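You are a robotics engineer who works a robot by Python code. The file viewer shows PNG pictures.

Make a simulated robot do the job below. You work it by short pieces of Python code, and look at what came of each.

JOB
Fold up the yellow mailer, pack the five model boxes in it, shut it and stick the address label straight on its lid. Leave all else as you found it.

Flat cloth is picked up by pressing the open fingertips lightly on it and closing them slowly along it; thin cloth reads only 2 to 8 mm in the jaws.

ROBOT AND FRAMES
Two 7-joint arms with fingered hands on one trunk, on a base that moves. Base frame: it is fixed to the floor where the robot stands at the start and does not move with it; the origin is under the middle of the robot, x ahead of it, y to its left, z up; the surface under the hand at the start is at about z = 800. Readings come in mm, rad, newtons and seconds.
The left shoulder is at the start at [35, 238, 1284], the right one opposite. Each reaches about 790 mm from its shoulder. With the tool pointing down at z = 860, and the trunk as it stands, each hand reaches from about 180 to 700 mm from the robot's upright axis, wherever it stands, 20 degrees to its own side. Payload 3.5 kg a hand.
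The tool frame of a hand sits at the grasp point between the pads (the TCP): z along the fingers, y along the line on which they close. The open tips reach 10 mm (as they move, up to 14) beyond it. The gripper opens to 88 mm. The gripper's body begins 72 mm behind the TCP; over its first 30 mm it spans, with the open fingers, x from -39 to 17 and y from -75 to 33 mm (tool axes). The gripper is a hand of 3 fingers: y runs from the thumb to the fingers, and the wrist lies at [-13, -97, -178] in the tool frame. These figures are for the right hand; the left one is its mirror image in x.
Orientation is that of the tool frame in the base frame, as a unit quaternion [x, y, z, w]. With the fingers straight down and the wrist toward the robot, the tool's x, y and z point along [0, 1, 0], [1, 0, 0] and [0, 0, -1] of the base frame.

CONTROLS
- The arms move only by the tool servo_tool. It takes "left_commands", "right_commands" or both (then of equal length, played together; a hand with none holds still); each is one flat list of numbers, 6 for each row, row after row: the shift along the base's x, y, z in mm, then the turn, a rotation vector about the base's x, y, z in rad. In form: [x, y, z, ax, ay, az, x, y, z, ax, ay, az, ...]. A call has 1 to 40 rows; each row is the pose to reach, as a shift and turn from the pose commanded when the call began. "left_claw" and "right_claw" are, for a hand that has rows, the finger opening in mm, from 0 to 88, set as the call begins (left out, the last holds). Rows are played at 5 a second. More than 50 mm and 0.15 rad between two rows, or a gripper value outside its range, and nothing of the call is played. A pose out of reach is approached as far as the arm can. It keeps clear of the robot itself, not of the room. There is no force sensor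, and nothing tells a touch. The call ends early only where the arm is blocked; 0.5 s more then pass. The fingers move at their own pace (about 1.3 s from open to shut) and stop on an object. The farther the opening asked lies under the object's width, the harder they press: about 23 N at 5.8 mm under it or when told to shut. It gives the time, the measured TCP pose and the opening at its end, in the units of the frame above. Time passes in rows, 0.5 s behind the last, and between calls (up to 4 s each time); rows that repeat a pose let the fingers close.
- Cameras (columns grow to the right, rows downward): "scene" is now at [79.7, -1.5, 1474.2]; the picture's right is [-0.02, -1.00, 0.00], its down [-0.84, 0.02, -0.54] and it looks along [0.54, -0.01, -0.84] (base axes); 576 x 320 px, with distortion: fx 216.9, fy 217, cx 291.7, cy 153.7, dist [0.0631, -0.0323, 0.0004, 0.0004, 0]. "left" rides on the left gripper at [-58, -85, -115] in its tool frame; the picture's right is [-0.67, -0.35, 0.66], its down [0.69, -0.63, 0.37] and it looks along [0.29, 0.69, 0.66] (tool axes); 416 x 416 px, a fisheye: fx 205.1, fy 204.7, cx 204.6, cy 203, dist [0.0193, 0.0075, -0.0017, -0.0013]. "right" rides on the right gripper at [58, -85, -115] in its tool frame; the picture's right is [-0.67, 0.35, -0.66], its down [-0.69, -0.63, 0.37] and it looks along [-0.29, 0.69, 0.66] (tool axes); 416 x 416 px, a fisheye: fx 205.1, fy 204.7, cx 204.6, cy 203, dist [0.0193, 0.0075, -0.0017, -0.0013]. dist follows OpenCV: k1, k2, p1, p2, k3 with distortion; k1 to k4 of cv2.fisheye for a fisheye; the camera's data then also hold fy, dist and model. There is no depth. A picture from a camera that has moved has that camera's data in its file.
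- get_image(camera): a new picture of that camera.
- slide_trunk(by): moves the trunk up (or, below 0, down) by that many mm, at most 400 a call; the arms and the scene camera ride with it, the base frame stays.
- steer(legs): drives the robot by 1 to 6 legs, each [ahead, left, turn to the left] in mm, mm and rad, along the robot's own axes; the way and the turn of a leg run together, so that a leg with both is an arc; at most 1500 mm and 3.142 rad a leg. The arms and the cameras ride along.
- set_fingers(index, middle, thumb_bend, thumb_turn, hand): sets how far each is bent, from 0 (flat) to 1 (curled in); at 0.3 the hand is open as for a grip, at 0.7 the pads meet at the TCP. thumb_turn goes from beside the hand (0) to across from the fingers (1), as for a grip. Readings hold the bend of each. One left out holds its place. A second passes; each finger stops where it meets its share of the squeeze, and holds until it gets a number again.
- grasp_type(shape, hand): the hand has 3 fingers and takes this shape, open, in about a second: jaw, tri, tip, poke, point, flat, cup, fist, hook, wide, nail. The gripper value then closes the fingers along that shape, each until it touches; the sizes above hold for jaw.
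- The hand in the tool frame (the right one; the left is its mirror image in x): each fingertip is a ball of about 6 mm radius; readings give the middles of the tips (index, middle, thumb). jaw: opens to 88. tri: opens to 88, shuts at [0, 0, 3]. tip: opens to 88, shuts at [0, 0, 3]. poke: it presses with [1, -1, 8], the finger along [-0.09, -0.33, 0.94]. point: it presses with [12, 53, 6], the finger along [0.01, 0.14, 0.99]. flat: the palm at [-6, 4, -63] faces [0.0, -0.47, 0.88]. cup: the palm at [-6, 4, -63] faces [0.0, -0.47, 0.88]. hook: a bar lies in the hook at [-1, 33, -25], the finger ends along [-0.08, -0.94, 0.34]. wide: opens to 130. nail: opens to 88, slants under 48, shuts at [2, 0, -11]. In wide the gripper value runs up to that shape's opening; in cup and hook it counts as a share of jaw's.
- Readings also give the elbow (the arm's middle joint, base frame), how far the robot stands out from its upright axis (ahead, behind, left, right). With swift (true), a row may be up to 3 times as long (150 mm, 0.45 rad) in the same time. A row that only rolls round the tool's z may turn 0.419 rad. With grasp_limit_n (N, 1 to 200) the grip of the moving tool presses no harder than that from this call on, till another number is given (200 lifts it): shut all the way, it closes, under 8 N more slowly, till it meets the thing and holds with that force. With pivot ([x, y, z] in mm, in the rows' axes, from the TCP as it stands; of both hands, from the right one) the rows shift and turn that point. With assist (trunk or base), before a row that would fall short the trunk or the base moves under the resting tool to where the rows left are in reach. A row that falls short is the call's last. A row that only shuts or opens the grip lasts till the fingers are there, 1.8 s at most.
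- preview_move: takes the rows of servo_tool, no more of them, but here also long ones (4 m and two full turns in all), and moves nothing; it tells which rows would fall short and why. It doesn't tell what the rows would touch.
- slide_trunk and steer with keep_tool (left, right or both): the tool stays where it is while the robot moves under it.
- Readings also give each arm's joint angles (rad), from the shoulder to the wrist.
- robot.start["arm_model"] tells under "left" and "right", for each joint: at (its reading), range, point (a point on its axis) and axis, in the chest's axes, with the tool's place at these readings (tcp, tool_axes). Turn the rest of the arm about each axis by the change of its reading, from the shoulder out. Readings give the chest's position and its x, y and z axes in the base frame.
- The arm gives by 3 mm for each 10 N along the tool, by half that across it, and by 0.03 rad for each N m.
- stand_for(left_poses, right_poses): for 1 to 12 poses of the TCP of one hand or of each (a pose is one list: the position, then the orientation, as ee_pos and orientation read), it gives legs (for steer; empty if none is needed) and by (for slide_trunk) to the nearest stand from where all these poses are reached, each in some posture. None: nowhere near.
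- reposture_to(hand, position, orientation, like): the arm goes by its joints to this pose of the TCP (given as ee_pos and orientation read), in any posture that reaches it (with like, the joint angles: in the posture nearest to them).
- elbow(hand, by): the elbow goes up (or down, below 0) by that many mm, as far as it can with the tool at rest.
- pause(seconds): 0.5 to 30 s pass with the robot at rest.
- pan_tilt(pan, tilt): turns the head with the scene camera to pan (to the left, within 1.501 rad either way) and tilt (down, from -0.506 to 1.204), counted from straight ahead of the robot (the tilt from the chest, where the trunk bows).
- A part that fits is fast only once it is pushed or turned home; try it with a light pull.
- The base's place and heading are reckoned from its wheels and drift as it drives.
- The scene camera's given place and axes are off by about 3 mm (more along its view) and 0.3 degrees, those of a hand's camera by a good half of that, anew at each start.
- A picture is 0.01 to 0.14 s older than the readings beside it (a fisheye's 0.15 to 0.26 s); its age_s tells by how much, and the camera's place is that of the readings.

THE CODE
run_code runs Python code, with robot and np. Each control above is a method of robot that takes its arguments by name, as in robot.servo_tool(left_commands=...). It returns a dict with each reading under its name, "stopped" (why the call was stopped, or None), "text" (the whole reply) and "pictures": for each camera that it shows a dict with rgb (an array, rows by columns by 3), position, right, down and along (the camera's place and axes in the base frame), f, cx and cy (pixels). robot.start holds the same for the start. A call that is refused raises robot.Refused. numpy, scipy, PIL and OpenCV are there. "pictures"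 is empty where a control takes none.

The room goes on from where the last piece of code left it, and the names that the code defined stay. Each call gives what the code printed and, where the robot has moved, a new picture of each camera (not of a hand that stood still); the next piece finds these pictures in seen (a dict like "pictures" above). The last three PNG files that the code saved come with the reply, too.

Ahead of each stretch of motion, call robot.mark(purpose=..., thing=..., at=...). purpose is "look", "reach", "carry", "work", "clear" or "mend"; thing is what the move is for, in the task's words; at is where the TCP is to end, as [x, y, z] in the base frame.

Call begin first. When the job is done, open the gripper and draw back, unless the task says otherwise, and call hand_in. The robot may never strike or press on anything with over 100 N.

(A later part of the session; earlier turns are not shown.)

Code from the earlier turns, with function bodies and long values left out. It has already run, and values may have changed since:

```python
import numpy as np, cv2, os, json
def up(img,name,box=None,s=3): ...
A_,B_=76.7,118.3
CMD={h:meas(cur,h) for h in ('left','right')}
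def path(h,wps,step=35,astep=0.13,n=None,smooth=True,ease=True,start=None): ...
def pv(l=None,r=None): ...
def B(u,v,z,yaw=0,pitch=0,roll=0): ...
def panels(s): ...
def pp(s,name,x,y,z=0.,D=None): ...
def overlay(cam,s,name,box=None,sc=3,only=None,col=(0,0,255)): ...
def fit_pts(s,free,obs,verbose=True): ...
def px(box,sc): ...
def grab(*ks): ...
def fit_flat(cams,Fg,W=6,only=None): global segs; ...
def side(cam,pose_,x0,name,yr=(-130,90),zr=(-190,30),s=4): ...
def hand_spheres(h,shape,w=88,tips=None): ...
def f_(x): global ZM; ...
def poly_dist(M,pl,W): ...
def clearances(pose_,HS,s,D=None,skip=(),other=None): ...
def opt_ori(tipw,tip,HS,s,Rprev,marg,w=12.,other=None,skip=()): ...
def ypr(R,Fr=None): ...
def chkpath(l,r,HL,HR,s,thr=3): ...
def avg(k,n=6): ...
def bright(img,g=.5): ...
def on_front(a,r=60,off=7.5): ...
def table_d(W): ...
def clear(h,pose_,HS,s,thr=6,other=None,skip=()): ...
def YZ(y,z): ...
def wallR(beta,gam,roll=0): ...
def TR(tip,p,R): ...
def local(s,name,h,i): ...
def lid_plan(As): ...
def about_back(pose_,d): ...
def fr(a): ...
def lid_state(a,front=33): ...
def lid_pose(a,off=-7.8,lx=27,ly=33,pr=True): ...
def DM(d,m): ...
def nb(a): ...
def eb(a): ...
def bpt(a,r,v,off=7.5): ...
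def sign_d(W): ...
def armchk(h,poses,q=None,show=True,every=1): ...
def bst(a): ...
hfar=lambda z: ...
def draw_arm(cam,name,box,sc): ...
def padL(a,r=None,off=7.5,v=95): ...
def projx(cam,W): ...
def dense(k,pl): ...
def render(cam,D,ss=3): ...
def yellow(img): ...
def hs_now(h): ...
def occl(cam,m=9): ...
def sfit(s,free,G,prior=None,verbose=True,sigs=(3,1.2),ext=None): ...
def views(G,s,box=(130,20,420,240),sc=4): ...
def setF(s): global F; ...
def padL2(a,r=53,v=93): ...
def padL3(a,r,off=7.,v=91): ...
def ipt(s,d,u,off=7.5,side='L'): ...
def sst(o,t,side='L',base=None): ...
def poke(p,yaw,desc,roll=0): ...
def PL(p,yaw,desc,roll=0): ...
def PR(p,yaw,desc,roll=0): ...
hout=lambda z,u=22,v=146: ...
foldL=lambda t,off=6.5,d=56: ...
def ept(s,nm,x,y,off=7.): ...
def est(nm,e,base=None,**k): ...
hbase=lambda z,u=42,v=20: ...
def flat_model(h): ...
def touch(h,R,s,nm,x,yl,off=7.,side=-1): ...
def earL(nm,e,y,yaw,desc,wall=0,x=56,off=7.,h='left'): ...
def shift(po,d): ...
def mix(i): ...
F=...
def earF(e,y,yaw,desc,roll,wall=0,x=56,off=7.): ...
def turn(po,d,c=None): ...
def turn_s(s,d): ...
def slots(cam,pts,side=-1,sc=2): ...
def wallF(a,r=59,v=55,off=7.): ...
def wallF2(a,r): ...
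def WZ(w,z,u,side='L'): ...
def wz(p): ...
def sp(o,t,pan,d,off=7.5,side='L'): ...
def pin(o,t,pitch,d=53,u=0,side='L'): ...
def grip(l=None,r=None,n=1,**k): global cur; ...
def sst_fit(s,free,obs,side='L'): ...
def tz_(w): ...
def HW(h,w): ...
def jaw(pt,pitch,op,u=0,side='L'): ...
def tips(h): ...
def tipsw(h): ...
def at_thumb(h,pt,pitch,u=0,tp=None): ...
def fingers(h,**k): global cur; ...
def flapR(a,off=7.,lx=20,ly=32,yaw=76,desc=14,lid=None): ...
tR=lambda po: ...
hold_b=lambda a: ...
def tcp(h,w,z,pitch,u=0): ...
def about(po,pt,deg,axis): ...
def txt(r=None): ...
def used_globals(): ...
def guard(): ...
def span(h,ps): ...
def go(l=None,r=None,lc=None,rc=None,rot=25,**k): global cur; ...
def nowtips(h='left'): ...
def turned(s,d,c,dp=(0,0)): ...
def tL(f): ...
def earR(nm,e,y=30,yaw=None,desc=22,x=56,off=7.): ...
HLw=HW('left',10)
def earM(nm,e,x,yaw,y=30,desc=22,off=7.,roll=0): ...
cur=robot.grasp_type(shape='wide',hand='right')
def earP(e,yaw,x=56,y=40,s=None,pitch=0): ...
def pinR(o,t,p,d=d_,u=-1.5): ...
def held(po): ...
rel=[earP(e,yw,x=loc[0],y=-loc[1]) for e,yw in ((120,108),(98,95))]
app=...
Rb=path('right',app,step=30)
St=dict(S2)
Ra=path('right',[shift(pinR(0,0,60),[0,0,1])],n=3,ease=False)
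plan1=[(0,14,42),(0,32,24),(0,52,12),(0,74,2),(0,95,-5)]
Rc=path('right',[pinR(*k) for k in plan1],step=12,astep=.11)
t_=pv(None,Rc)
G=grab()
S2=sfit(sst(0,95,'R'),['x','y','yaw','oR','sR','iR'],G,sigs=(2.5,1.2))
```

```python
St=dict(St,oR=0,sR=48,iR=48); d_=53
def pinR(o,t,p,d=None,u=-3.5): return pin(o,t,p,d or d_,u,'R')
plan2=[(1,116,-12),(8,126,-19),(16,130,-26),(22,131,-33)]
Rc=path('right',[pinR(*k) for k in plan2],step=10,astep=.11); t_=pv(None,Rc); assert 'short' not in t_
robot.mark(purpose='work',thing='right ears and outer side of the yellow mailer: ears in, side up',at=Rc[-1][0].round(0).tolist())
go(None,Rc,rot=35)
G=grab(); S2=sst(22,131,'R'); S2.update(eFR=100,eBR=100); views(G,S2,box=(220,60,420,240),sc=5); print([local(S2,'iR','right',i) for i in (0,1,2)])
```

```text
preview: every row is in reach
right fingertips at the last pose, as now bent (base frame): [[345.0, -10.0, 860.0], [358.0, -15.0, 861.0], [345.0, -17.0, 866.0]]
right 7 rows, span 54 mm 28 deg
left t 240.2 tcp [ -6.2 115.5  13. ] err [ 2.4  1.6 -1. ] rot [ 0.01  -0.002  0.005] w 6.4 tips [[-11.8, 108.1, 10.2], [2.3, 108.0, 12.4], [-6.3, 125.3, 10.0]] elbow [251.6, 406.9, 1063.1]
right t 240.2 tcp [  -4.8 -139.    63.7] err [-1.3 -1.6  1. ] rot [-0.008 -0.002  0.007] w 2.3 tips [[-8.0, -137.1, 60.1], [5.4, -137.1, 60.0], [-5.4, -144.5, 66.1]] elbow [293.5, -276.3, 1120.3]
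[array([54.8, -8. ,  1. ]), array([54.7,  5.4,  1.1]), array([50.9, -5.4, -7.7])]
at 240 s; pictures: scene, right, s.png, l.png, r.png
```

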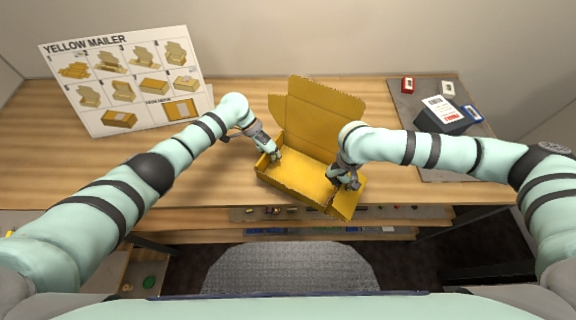

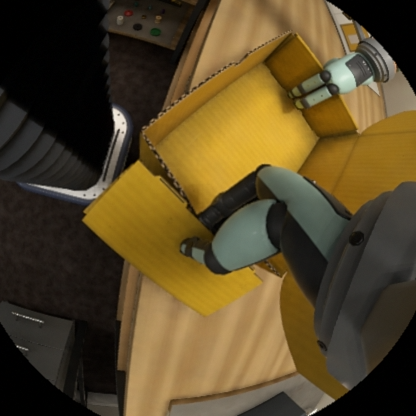

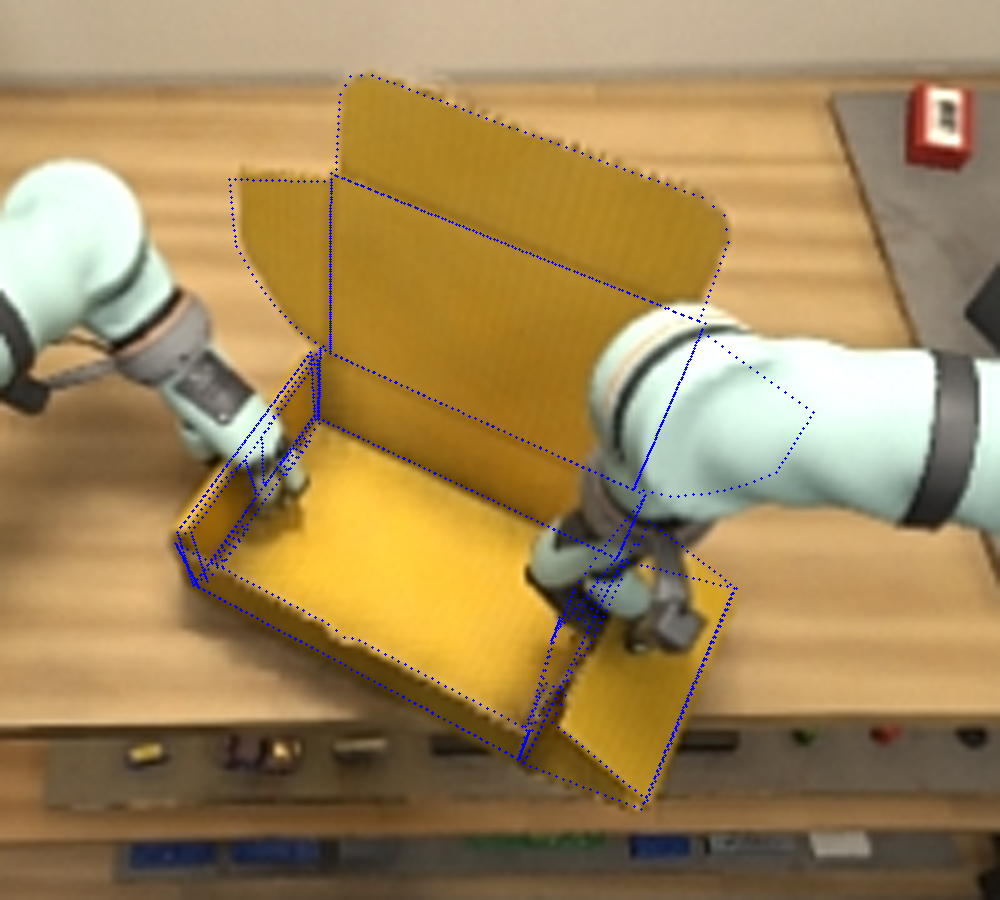

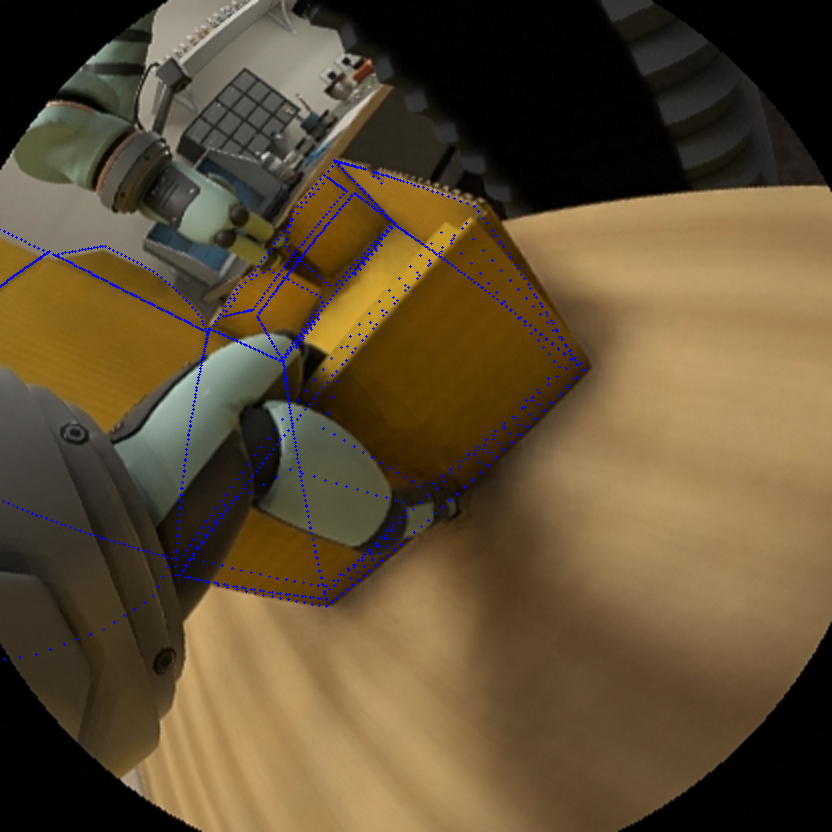

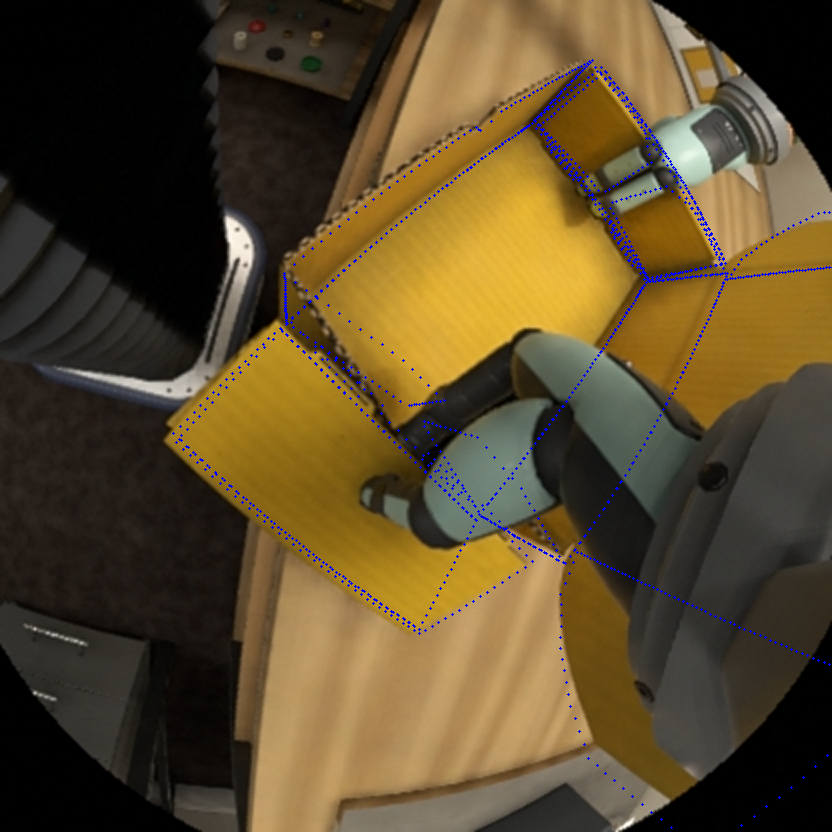

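```python
plan3=[(31,125,-39),(50,98,-39),(66,75,-34),(79,58,-28),(87,48,-23)]
Rc=[pinR(*k) for k in plan3]; print([np.linalg.norm(b[0]-a[0]).round(0) for a,b in zip([CMD['right']]+Rc,Rc)])
t_=pv(None,Rc); assert 'short' not in t_
robot.mark(purpose='work',thing='right outer side of the yellow mailer: fold up',at=Rc[-1][0].round(0).tolist())
go(None,Rc,rot=35)
G=grab(); S2=sst(87,48,'R'); S2.update(eFR=90,eBR=90); views(G,S2,box=(220,60,420,240),sc=5); print([local(S2,'iR','right',i) for i in (0,1,2)])
```

```text
[np.float64(11.0), np.float64(28.0), np.float64(21.0), np.float64(16.0), np.float64(9.0)]
preview: every row is in reach
right fingertips at the last pose, as now bent (base frame): [[371.0, 42.0, 919.0], [383.0, 38.0, 919.0], [370.0, 34.0, 923.0]]
right 5 rows, span 82 mm 10 deg
left t 241.5 tcp [ -6.8 114.7  14. ] err [1.8 0.8 0. ] rot [ 0.007 -0.001  0.005] w 6.4 tips [[-12.4, 107.3, 11.2], [1.6, 108.1, 13.1], [-6.8, 124.0, 11.1]] elbow [252.5, 408.8, 1061.5]
right t 241.5 tcp [ -5.5 -81.  121.6] err [-2.  -0.1  0.1] rot [ 0.    -0.003  0.002] w 2.2 tips [[-10.1, -79.1, 118.3], [4.7, -78.4, 118.3], [-6.1, -86.8, 123.0]] elbow [305.7, -263.5, 1129.9]
[array([ 54.8, -10.1,   2.3]), array([55.2,  4.7,  2.8]), array([52.7, -6.1, -6.4])]
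at 242 s; pictures: scene, right, s.png, l.png, r.png
```

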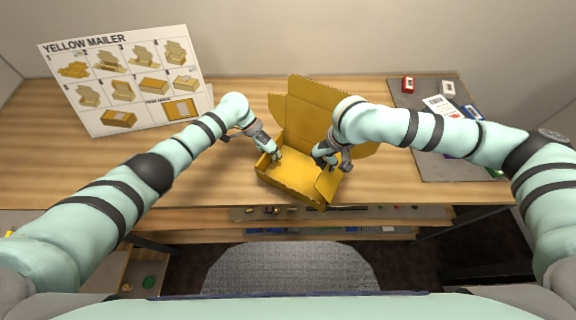

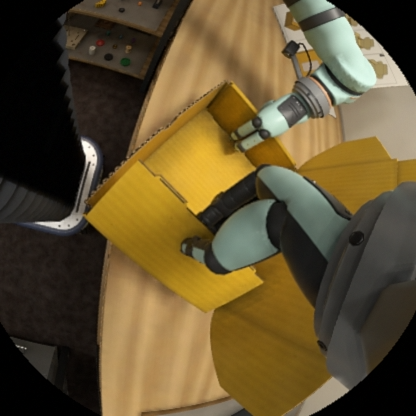

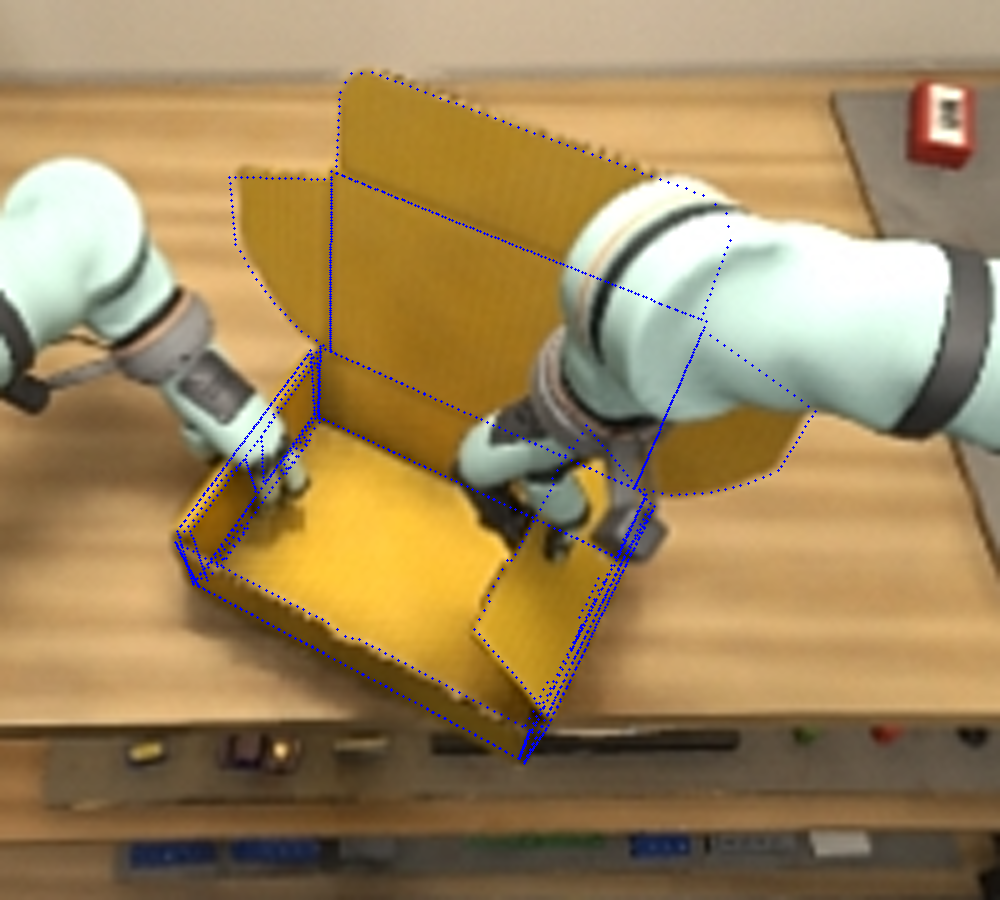

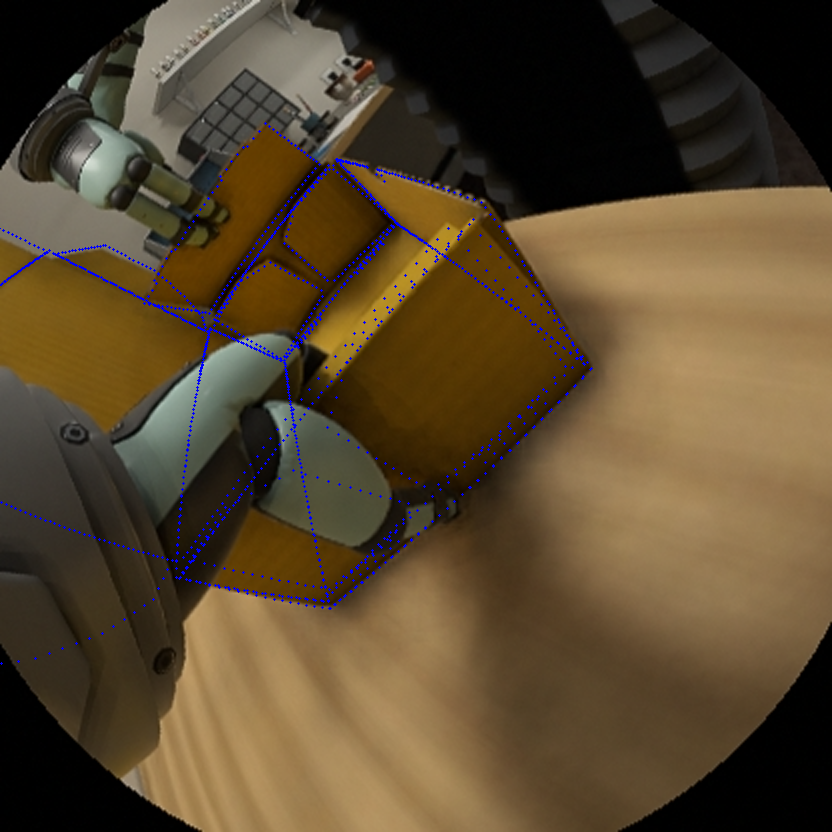

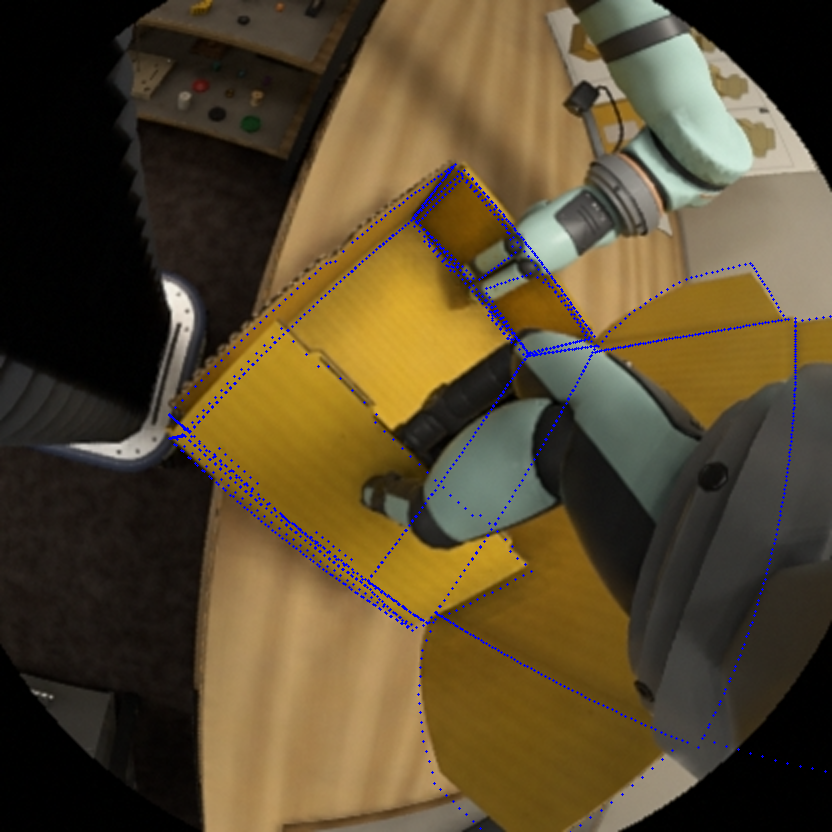

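```python
def chain2(o,t,sf=.5):
    a=np.radians([o,o+t*sf,o+t]); D=np.c_[-np.cos(a),np.sin(a)]*np.array([[73],[7.3],[71.5]])
    return np.array([0,1.5])+np.r_[[[0,0]],np.cumsum(D,0)]
def segd(P,a,b):
    d=b-a; s=np.clip((P-a)@d/(d@d),0,1); return np.linalg.norm(P-a-s[:,None]*d,axis=1)
def hand2(po,HS,thumb=None):
    W=F.l(HS[0]@po[1].T+po[0]); return np.c_[B_-np.abs(W[:,1]),W[:,2]]
def settle(po,HS,prev,rest=(42,62)):
    P=hand2(po,HS); m=np.array([n[:2] in('ix','mi','th','pa') for n in HS[2]]); P=P[m]; r=HS[1][m]; nm=HS[2][m]
    def pen(x):
        c=chain2(*x); return np.min([segd(P,c[i],c[i+1]) for i in range(3)],0)-r-1.5
    from scipy.optimize import minimize
    f=lambda x:((x[0]-rest[0])**2+.5*(x[1]-rest[1])**2)/1000+(np.clip(pen(x),None,0)**2).sum()*2+max(x[0]-91,0)**2+((np.array(x)-prev)**2).sum()/300
    x=np.array(prev,float)
    for it in range(6):
        prev=x; x=minimize(f,x,method='Nelder-Mead',options=dict(initial_simplex=[x,x+[1.5,0],x+[0,2]],xatol=.1,fatol=1e-3)).x
    p_=pen(x); return x,{n:round(float(p_[nm==n].min()),1) for n in set(nm[p_<1])}
op=38; H40=HW('right',op)
def thR(o,r,p,u=-2): 
    a=np.radians(o); return jaw((-r*np.cos(a)-7.5*np.sin(a),1.5+r*np.sin(a)-7.5*np.cos(a)),p,op,u,'R')
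wp=[jaw((-88,52),72,op,-2,'R'),jaw((-50,50),70,op,-2,'R'),thR(66,56,66),thR(80,56,58),thR(87,56,48),thR(88,56,30),thR(88,54,12),thR(88,48,0),thR(88,34,-2),thR(88,20,-2)]
Rd_=path('right',wp[1:],start=wp[0],step=6,astep=.07,ease=False); x=np.array([42.,62])
for po in [wp[0]]+Rd_:
    x,c=settle(po,H40,x); e=chain2(*x); tp=F.l(po[0]+po[1]@[0,op/2+6,3]); tw=wz(tp)
    print('p',ypr(po[1])[1],'thumb',wz(F.l(po[0]+po[1]@[0,-op/2-6,2])).round(0),'o,t,a',x.round(0),x.sum().round(0),'edge',e[3].round(0),'d',np.linalg.norm(tw-e[2]).round(0),c)
```

```text
p 72.0 thumb [-89.  52.] o,t,a [42. 62.] 104.0 edge [-39. 127.] d 45.0 {}
p 72.0 thumb [-83.  52.] o,t,a [42. 62.] 104.0 edge [-39. 127.] d 43.0 {}
p 71.0 thumb [-77.  52.] o,t,a [42. 62.] 104.0 edge [-39. 127.] d 41.0 {}
p 71.0 thumb [-72.  51.] o,t,a [42. 62.] 104.0 edge [-39. 127.] d 41.0 {np.str_('ix2'): 0.0, np.str_('mi2'): 0.0}
p 71.0 thumb [-66.  51.] o,t,a [46. 63.] 109.0 edge [-30. 129.] d 37.0 {np.str_('ix2'): 0.0, np.str_('mi2'): 0.0}
p 70.0 thumb [-60.  51.] o,t,a [49. 66.] 115.0 edge [-19. 129.] d 35.0 {np.str_('ix2'): -0.0, np.str_('mi2'): -0.0}
p 70.0 thumb [-54.  50.] o,t,a [51. 70.] 121.0 edge [ -9. 127.] d 33.0 {np.str_('ix2'): -0.0, np.str_('mi2'): -0.0}
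p 70.0 thumb [-49.  50.] o,t,a [55. 72.] 127.0 edge [  1. 126.] d 30.0 {np.str_('ix2'): -0.0, np.str_('mi2'): -0.0}
p 69.0 thumb [-43.  50.] o,t,a [59. 75.] 134.0 edge [ 12. 123.] d 28.0 {np.str_('ix2'): -0.0, np.str_('mi2'): -0.0}
p 68.0 thumb [-38.  50.] o,t,a [62. 79.] 141.0 edge [ 22. 119.] d 27.0 {np.str_('ix2'): -0.0, np.str_('mi2'): -0.0}
p 66.0 thumb [-33.  50.] o,t,a [64. 84.] 148.0 edge [ 30. 112.] d 28.0 {np.str_('th2'): 0.0, np.str_('mi2'): -0.0, np.str_('ix2'): -0.0}
p 64.0 thumb [-28.  51.] o,t,a [69. 83.] 152.0 edge [ 39. 110.] d 27.0 {np.str_('th2'): -0.0, np.str_('mi2'): -0.0, np.str_('ix2'): -0.0}
p 62.0 thumb [-23.  53.] o,t,a [74. 79.] 153.0 edge [ 47. 110.] d 26.0 {np.str_('th2'): -0.0, np.str_('mi2'): -0.0, np.str_('ix2'): -0.0}
p 59.0 thumb [-19.  56.] o,t,a [79. 75.] 154.0 edge [ 54. 111.] d 26.0 {np.str_('th2'): -0.0, np.str_('mi2'): 0.0, np.str_('ix2'): 0.0}
p 55.0 thumb [-15.  56.] o,t,a [83. 76.] 158.0 edge [ 61. 106.] d 26.0 {np.str_('th2'): -0.0, np.str_('mi2'): -0.0, np.str_('ix2'): -0.0}
p 51.0 thumb [-12.  57.] o,t,a [86. 77.] 163.0 edge [ 67. 101.] d 26.0 {np.str_('th2'): -0.0, np.str_('mi2'): -0.0, np.str_('ix2'): -0.0}
p 47.0 thumb [-11.  58.] o,t,a [87. 80.] 167.0 edge [71. 96.] d 27.0 {np.str_('th2'): -0.0, np.str_('mi2'): -0.0, np.str_('ix2'): -0.0}
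p 43.0 thumb [-10.  58.] o,t,a [88. 84.] 172.0 edge [73. 90.] d 28.0 {np.str_('th2'): -0.0, np.str_('mi2'): -0.0, np.str_('ix2'): -0.0}
p 39.0 thumb [-10.  58.] o,t,a [88. 89.] 177.0 edge [74. 83.] d 28.0 {np.str_('th2'): -0.0, np.str_('mi2'): -0.0, np.str_('ix2'): -0.0}
p 35.0 thumb [-10.  58.] o,t,a [88. 95.] 183.0 edge [74. 76.] d 29.0 {np.str_('th2'): -0.0, np.str_('mi2'): -0.0, np.str_('ix2'): -0.0}
p 32.0 thumb [-10.  58.] o,t,a [ 88. 100.] 188.0 edge [74. 69.] d 31.0 {np.str_('th2'): -0.0, np.str_('mi2'): -0.0, np.str_('ix2'): -0.0}
p 28.0 thumb [-10.  58.] o,t,a [ 88. 105.] 193.0 edge [73. 63.] d 32.0 {np.str_('th2'): -0.0, np.str_('mi2'): -0.0, np.str_('ix2'): -0.0}
p 24.0 thumb [-10.  58.] o,t,a [ 88. 109.] 198.0 edge [72. 57.] d 33.0 {np.str_('th2'): -0.0, np.str_('mi2'): -0.0, np.str_('ix2'): -0.0}
p 20.0 thumb [-10.  57.] o,t,a [ 88. 114.] 202.0 edge [70. 51.] d 34.0 {np.str_('th2'): -0.0, np.str_('mi2'): -0.0, np.str_('ix2'): -0.0}
p 16.0 thumb [-10.  57.] o,t,a [ 88. 119.] 207.0 edge [68. 46.] d 36.0 {np.str_('th2'): -0.0, np.str_('mi2'): 0.0, np.str_('ix2'): 0.0}
p 12.0 thumb [-10.  56.] o,t,a [ 88. 124.] 212.0 edge [65. 40.] d 38.0 {np.str_('th2'): -0.0, np.str_('mi2'): -0.0, np.str_('ix2'): -0.0}
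p 8.0 thumb [-9. 55.] o,t,a [ 88. 129.] 217.0 edge [61. 34.] d 40.0 {np.str_('th2'): -0.0, np.str_('mi2'): -0.0, np.str_('ix2'): -0.0}
p 4.0 thumb [-9. 53.] o,t,a [ 88. 134.] 223.0 edge [57. 29.] d 42.0 {np.str_('th2'): -0.0, np.str_('mi2'): -0.0, np.str_('ix2'): -0.0}
p 0.0 thumb [-9. 50.] o,t,a [ 89. 139.] 228.0 edge [53. 24.] d 45.0 {np.str_('th2'): -0.0, np.str_('mi2'): -0.0, np.str_('ix2'): -0.0}
p -1.0 thumb [-9. 45.] o,t,a [ 89. 144.] 232.0 edge [49. 20.] d 49.0 {np.str_('th2'): -0.0, np.str_('mi2'): -0.0, np.str_('ix2'): -0.0}
p -2.0 thumb [-9. 39.] o,t,a [ 89. 148.] 237.0 edge [45. 17.] d 53.0 {np.str_('th2'): -0.0, np.str_('mi2'): -0.0, np.str_('ix2'): -0.0}
p -2.0 thumb [-9. 34.] o,t,a [ 89. 151.] 240.0 edge [42. 15.] d 58.0 {np.str_('th2'): -0.0, np.str_('mi2'): -0.0, np.str_('ix2'): -0.0}
p -2.0 thumb [-8. 28.] o,t,a [ 89. 153.] 242.0 edge [39. 13.] d 62.0 {np.str_('th2'): -0.1, np.str_('mi2'): -0.0, np.str_('ix2'): -0.0}
p -2.0 thumb [-8. 22.] o,t,a [ 89. 156.] 245.0 edge [37. 11.] d 67.0 {np.str_('th2'): -0.1, np.str_('mi2'): -0.0, np.str_('ix2'): -0.0, np.str_('th0'): 0.9}
at 242 s; pictures: none, as the robot has not moved
```

```python
Re=path('right',[pinR(66,54,-6),pinR(45,61,14)],step=20)
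t0=wz(F.l(Re[-1][0]+Re[-1][1]@[0,-25,2])); print(t0)
loop=[jaw((t0[0]-6,t0[1]+3),30,op,-3,'R'),jaw((t0[0]-20,t0[1]-4),52,op,-3,'R'),jaw((-92,78),68,op,-3,'R'),jaw((-84,52),72,op,-3,'R')]
Rl=path('right',loop,start=Re[-1],step=22)
chkpath(None,Rl,HLw,H40,dict(sst(43,62,'R'),eFR=82,eBR=82),thr=4); t_=pv(None,Re+Rl); assert 'short' not in t_
robot.mark(purpose='work',thing='right side of the yellow mailer: ease back to regrip',at=Re[-1][0].round(0).tolist())
go(None,Re,rot=45)
robot.mark(purpose='reach',thing='right side wall of the yellow mailer, from outside',at=Rl[-1][0].round(0).tolist())
go(None,[CMD['right']]*2+Rl,rc=op,rot=65)
G=grab(); S2=sfit(dict(sst(43,62,'R'),eFR=82,eBR=82),['x','y','yaw','oR','sR','iR'],G,sigs=(2.5,1.2)); views(G,S2,box=(220,60,420,240),sc=5); print(tipsw('right').tolist())
```

```text
[-63.33710425 106.05539102]
preview: every row is in reach
right fingertips at the last pose, as now bent (base frame): [[321.0, -62.0, 879.0], [335.0, -68.0, 880.0], [323.0, -67.0, 871.0]]
right 6 rows, span 77 mm 37 deg
left t 243.2 tcp [ -7.5 113.7  13.3] err [ 1.1 -0.2 -0.7] rot [ 0.007 -0.001  0.005] w 6.4 tips [[-13.2, 106.3, 10.5], [0.9, 107.0, 12.4], [-7.6, 123.0, 10.4]] elbow [253.5, 406.3, 1061.8]
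right t 243.2 tcp [  -5.  -158.5  116.4] err [-1.5 -0.6  2.4] rot [ 0.    -0.    -0.003] w 2.7 tips [[-10.2, -154.3, 114.6], [5.2, -154.5, 115.2], [-5.7, -163.9, 114.0]] elbow [142.1, -395.5, 1140.7]
right 12 rows, span 54 mm 58 deg
left t 247.7 tcp [ -7.2 113.4  13.2] err [ 1.4 -0.5 -0.8] rot [ 0.007 -0.001  0.005] w 6.9 tips [[-14.2, 105.0, 10.7], [1.8, 106.6, 12.5], [-6.8, 122.6, 9.9]] elbow [254.9, 405.3, 1066.8]
right t 247.7 tcp [  -4.2 -197.2   76.6] err [-1.2 -0.  -0. ] rot [0.002 0.005 0.002] w 38.0 tips [[-9.6, -185.4, 98.5], [5.1, -187.0, 99.1], [-3.2, -203.2, 50.9]] elbow [142.3, -360.6, 1086.9]
{'x': 410.2, 'y': 109.1, 'yaw': -25.0, 'oR': 35.4, 'sR': 61.9, 'iR': -2.4} cost 685.5
[[-67.1, 98.5], [-68.7, 99.1], [-84.9, 50.9]]
at 248 s; pictures: scene, right, s.png, l.png, r.png
```

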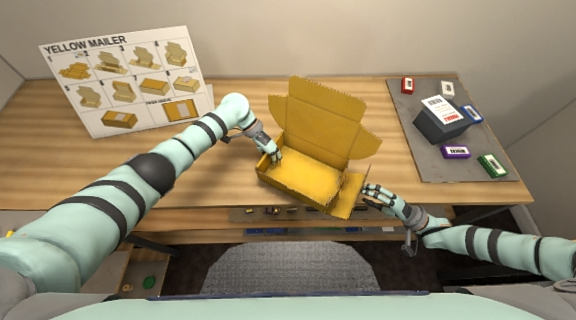

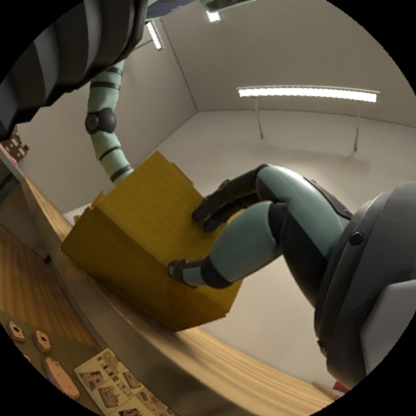

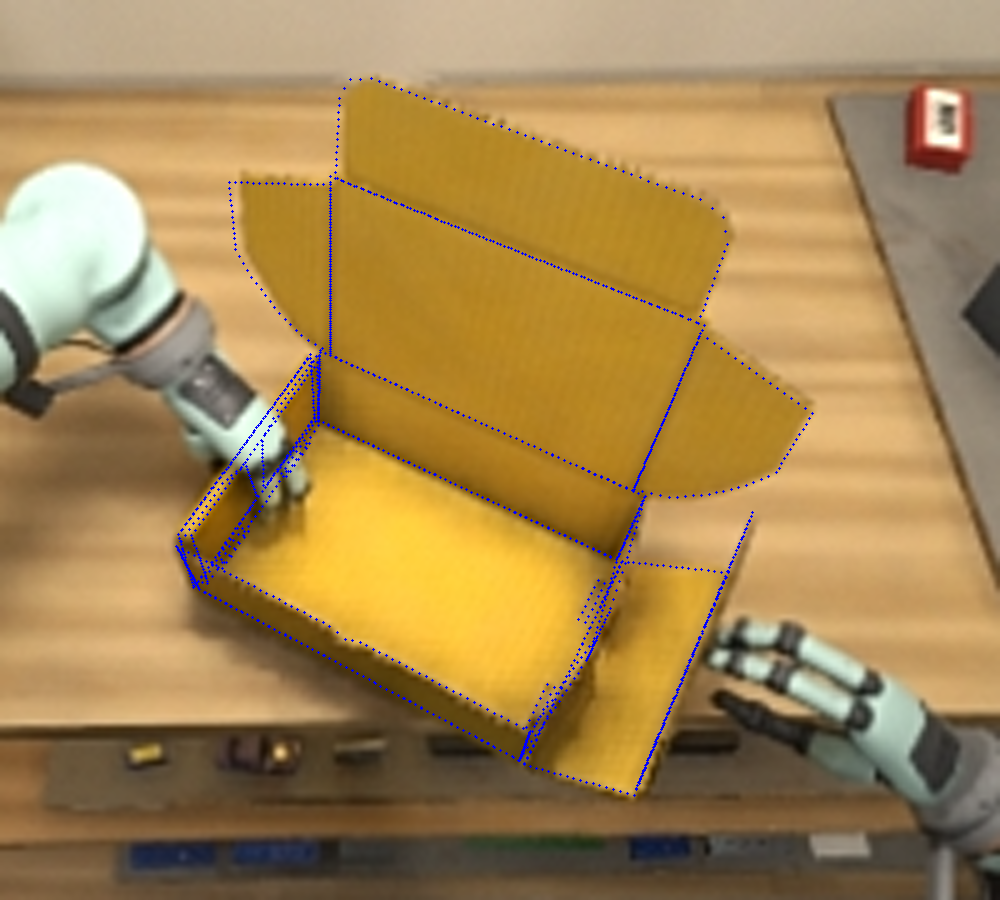

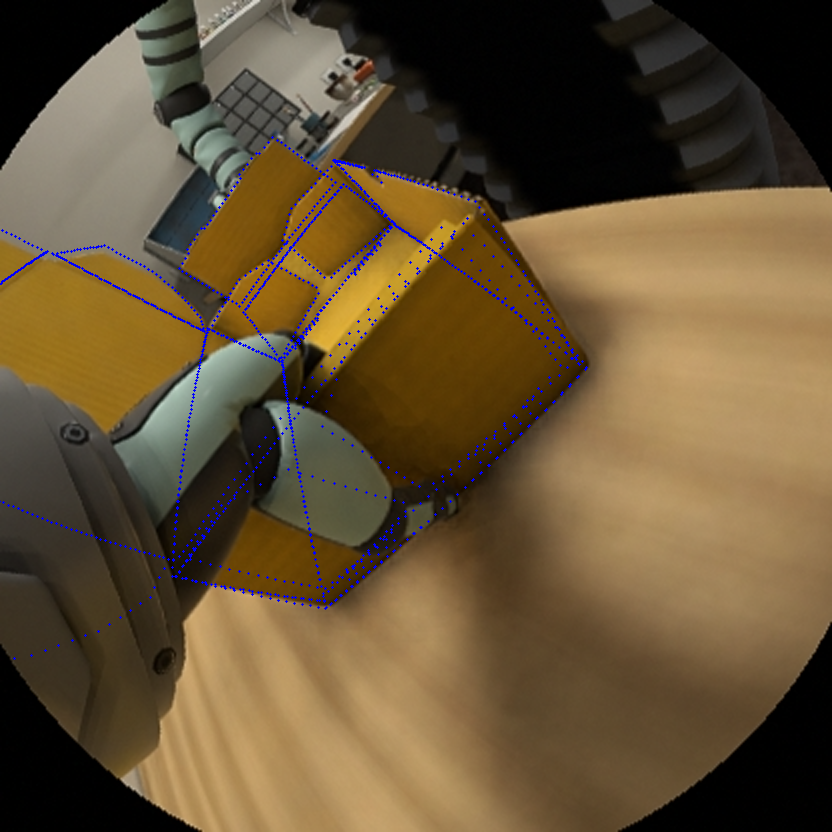

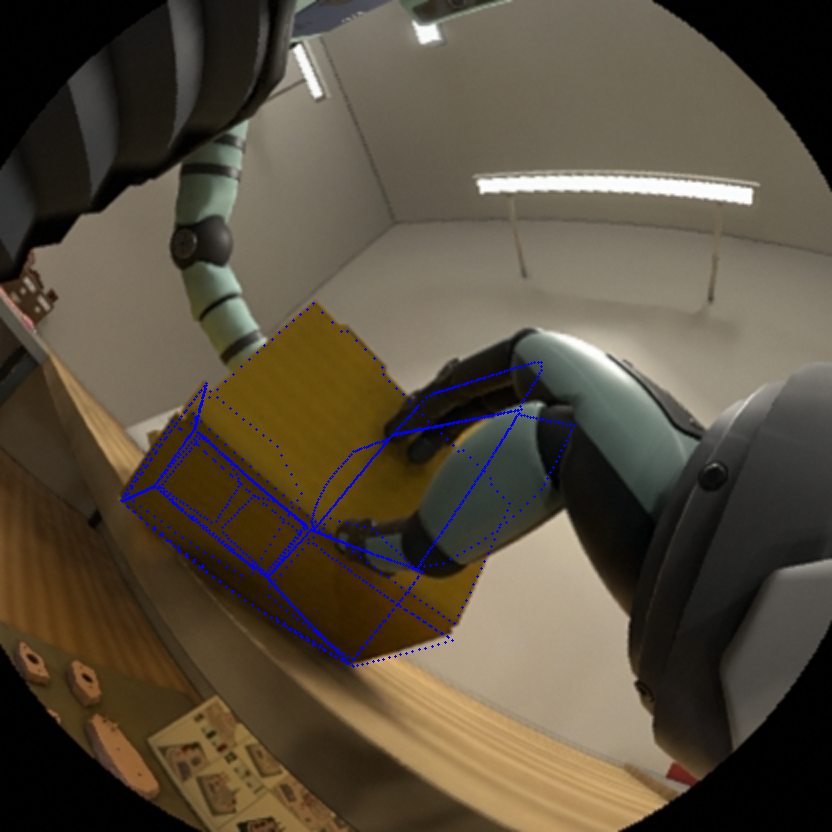

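```python
wp=[jaw((-72,39),73,op,-3,'R'),thR(45,60,72,-3),thR(64,57,66,-3),thR(79,56,58,-3),thR(86,56,47,-3)]
Rd_=path('right',wp,step=12,astep=.09); x=np.array([35.,60])
for po in Rd_:
    x,c=settle(po,H40,x,rest=(35,60)); e=chain2(*x); tw=wz(F.l(po[0]+po[1]@[0,op/2+6,3]))
    print('p',ypr(po[1])[1],'thumb',wz(F.l(po[0]+po[1]@[0,-op/2-6,2])).round(0),'o,t,a',x.round(0),x.sum().round(0),'edge',e[3].round(0),'d',np.linalg.norm(tw-e[2]).round(0),[str(k) for k in c],{k:v for k,v in clear('right',po,H40,St,10).items() if 'table' in k})
t_=pv(None,Rd_); assert 'short' not in t_
robot.mark(purpose='work',thing='right side wall of the yellow mailer: outer up, inner over',at=Rd_[-1][0].round(0).tolist())
go(None,Rd_,rot=35)
G=grab(); S2=dict(sst(86,82,'R'),eFR=88,eBR=88); views(G,S2,box=(220,60,420,240),sc=5); print(tipsw('right').tolist())
```

```text
p 72.0 thumb [-81.  46.] o,t,a [36. 61.] 97.0 edge [-53. 122.] d 42.0 ['ix2', 'mi2'] {}
p 73.0 thumb [-72.  39.] o,t,a [41. 64.] 106.0 edge [-37. 126.] d 30.0 ['ix2', 'mi2'] {}
p 72.0 thumb [-61.  39.] o,t,a [50. 69.] 119.0 edge [-13. 127.] d 22.0 ['ix2', 'mi2'] {}
p 72.0 thumb [-49.  39.] o,t,a [60. 77.] 137.0 edge [ 16. 121.] d 15.0 ['ix2', 'mi2'] {}
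p 69.0 thumb [-40.  44.] o,t,a [60. 88.] 148.0 edge [ 25. 110.] d 24.0 ['ix2', 'mi2'] {}
p 65.0 thumb [-31.  51.] o,t,a [66. 83.] 150.0 edge [ 34. 111.] d 28.0 ['th2', 'mi2', 'ix2'] {}
p 60.0 thumb [-21.  55.] o,t,a [76. 77.] 154.0 edge [ 50. 111.] d 26.0 ['th2', 'mi2', 'ix2'] {}
p 55.0 thumb [-16.  56.] o,t,a [82. 77.] 159.0 edge [ 61. 105.] d 26.0 ['th2', 'mi2', 'ix2'] {}
p 50.0 thumb [-12.  57.] o,t,a [86. 80.] 165.0 edge [68. 99.] d 26.0 ['th2', 'mi2', 'ix2'] {}
p 47.0 thumb [-12.  57.] o,t,a [86. 82.] 168.0 edge [69. 95.] d 27.0 ['th2', 'mi2', 'ix2'] {}
preview: every row is in reach
right fingertips at the last pose, as now bent (base frame): [[362.0, 29.0, 893.0], [375.0, 22.0, 894.0], [351.0, -6.0, 857.0]]
right 10 rows, span 83 mm 25 deg
left t 250.2 tcp [ -7.4 113.6  13.1] err [ 1.2 -0.3 -0.9] rot [ 0.007 -0.001  0.003] w 7.2 tips [[-12.5, 105.7, 10.5], [1.6, 106.8, 12.4], [-8.7, 122.7, 10.4]] elbow [255.4, 409.0, 1065.9]
right t 250.2 tcp [  -5.  -115.1   77.8] err [-2.  -0.5  0.8] rot [ 0.005 -0.003 -0.001] w 35.2 tips [[-9.8, -96.1, 95.2], [4.0, -96.3, 94.1], [-5.2, -130.7, 56.2]] elbow [179.6, -367.1, 1114.5]
[[22.2, 95.2], [22.0, 94.1], [-12.4, 56.2]]
at 250 s; pictures: scene, right, s.png, l.png, r.png
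```

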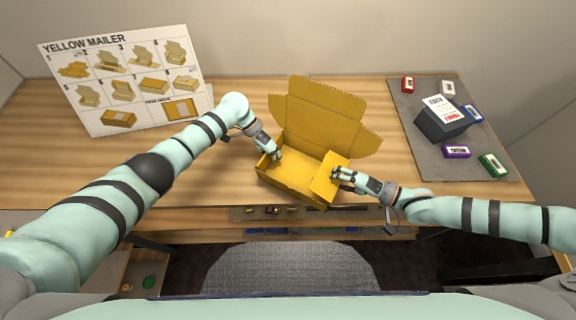

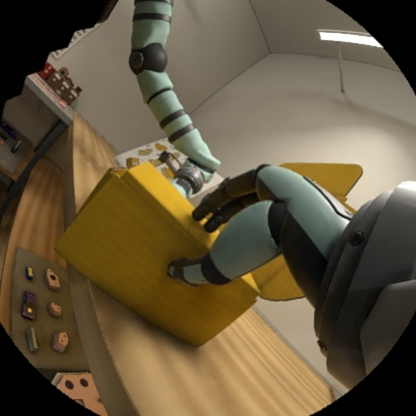

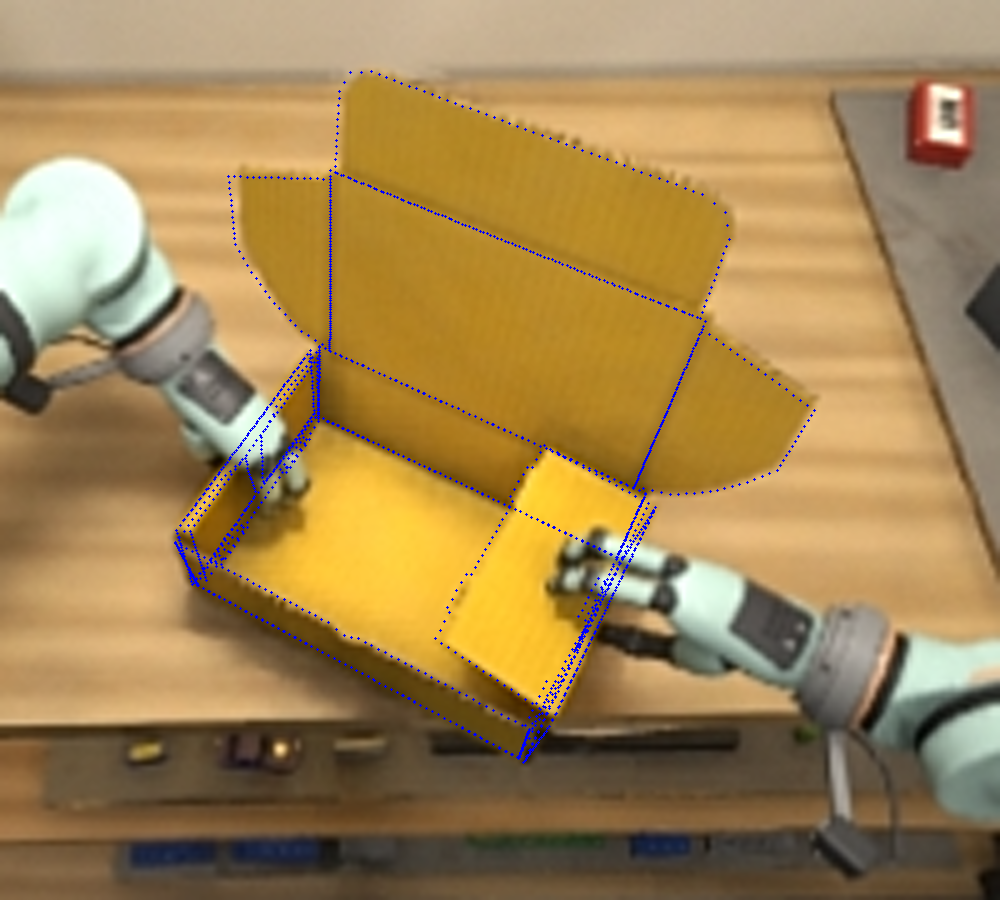

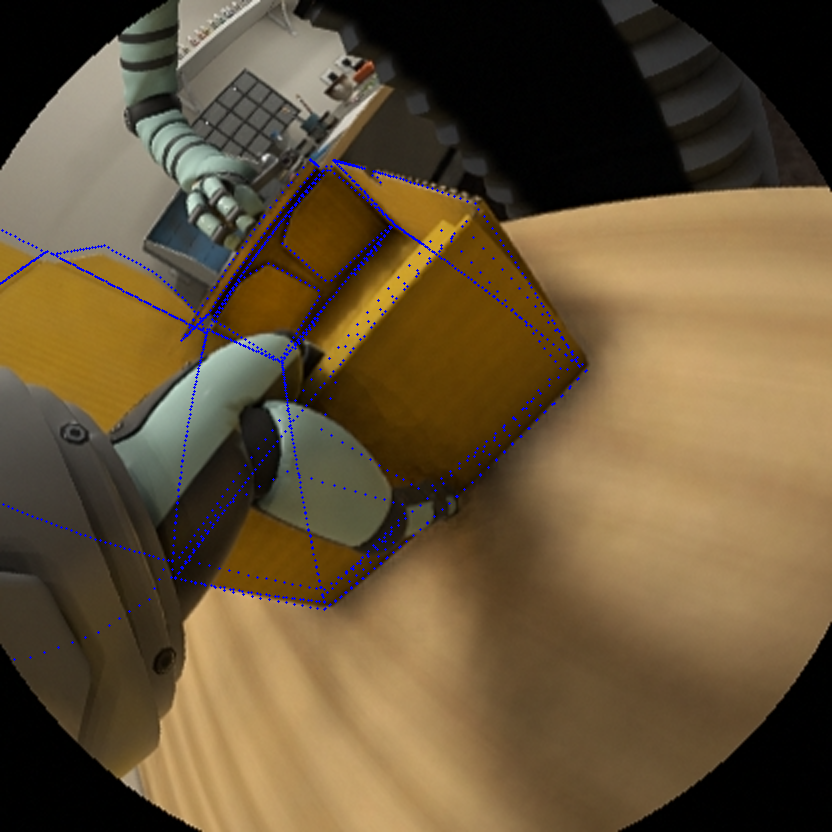

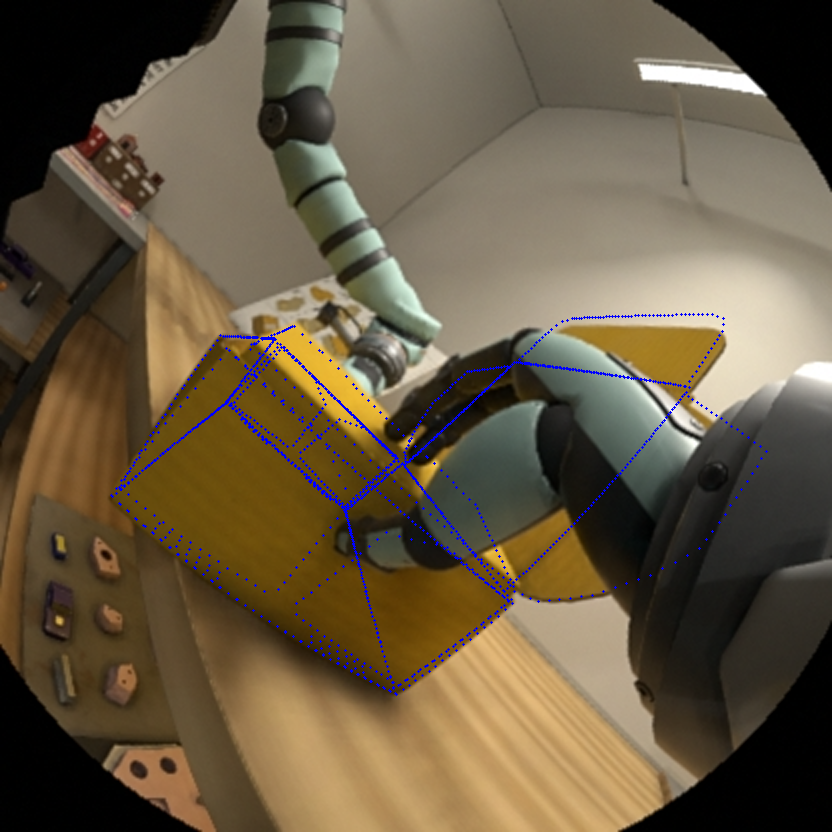

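```python
Ga={k:avg(k) for k in ('scene','left','right')}
up(bright(Ga['right']['rgb'],.6),'r.png',(40,140,180,280),7)
up(bright(Ga['left']['rgb'],.6),'l.png',(80,65,210,195),7)
up(Ga['scene']['rgb'],'s.png',(300,135,370,220),12)
```

```text
at 250 s; pictures: r.png, l.png, s.png
```

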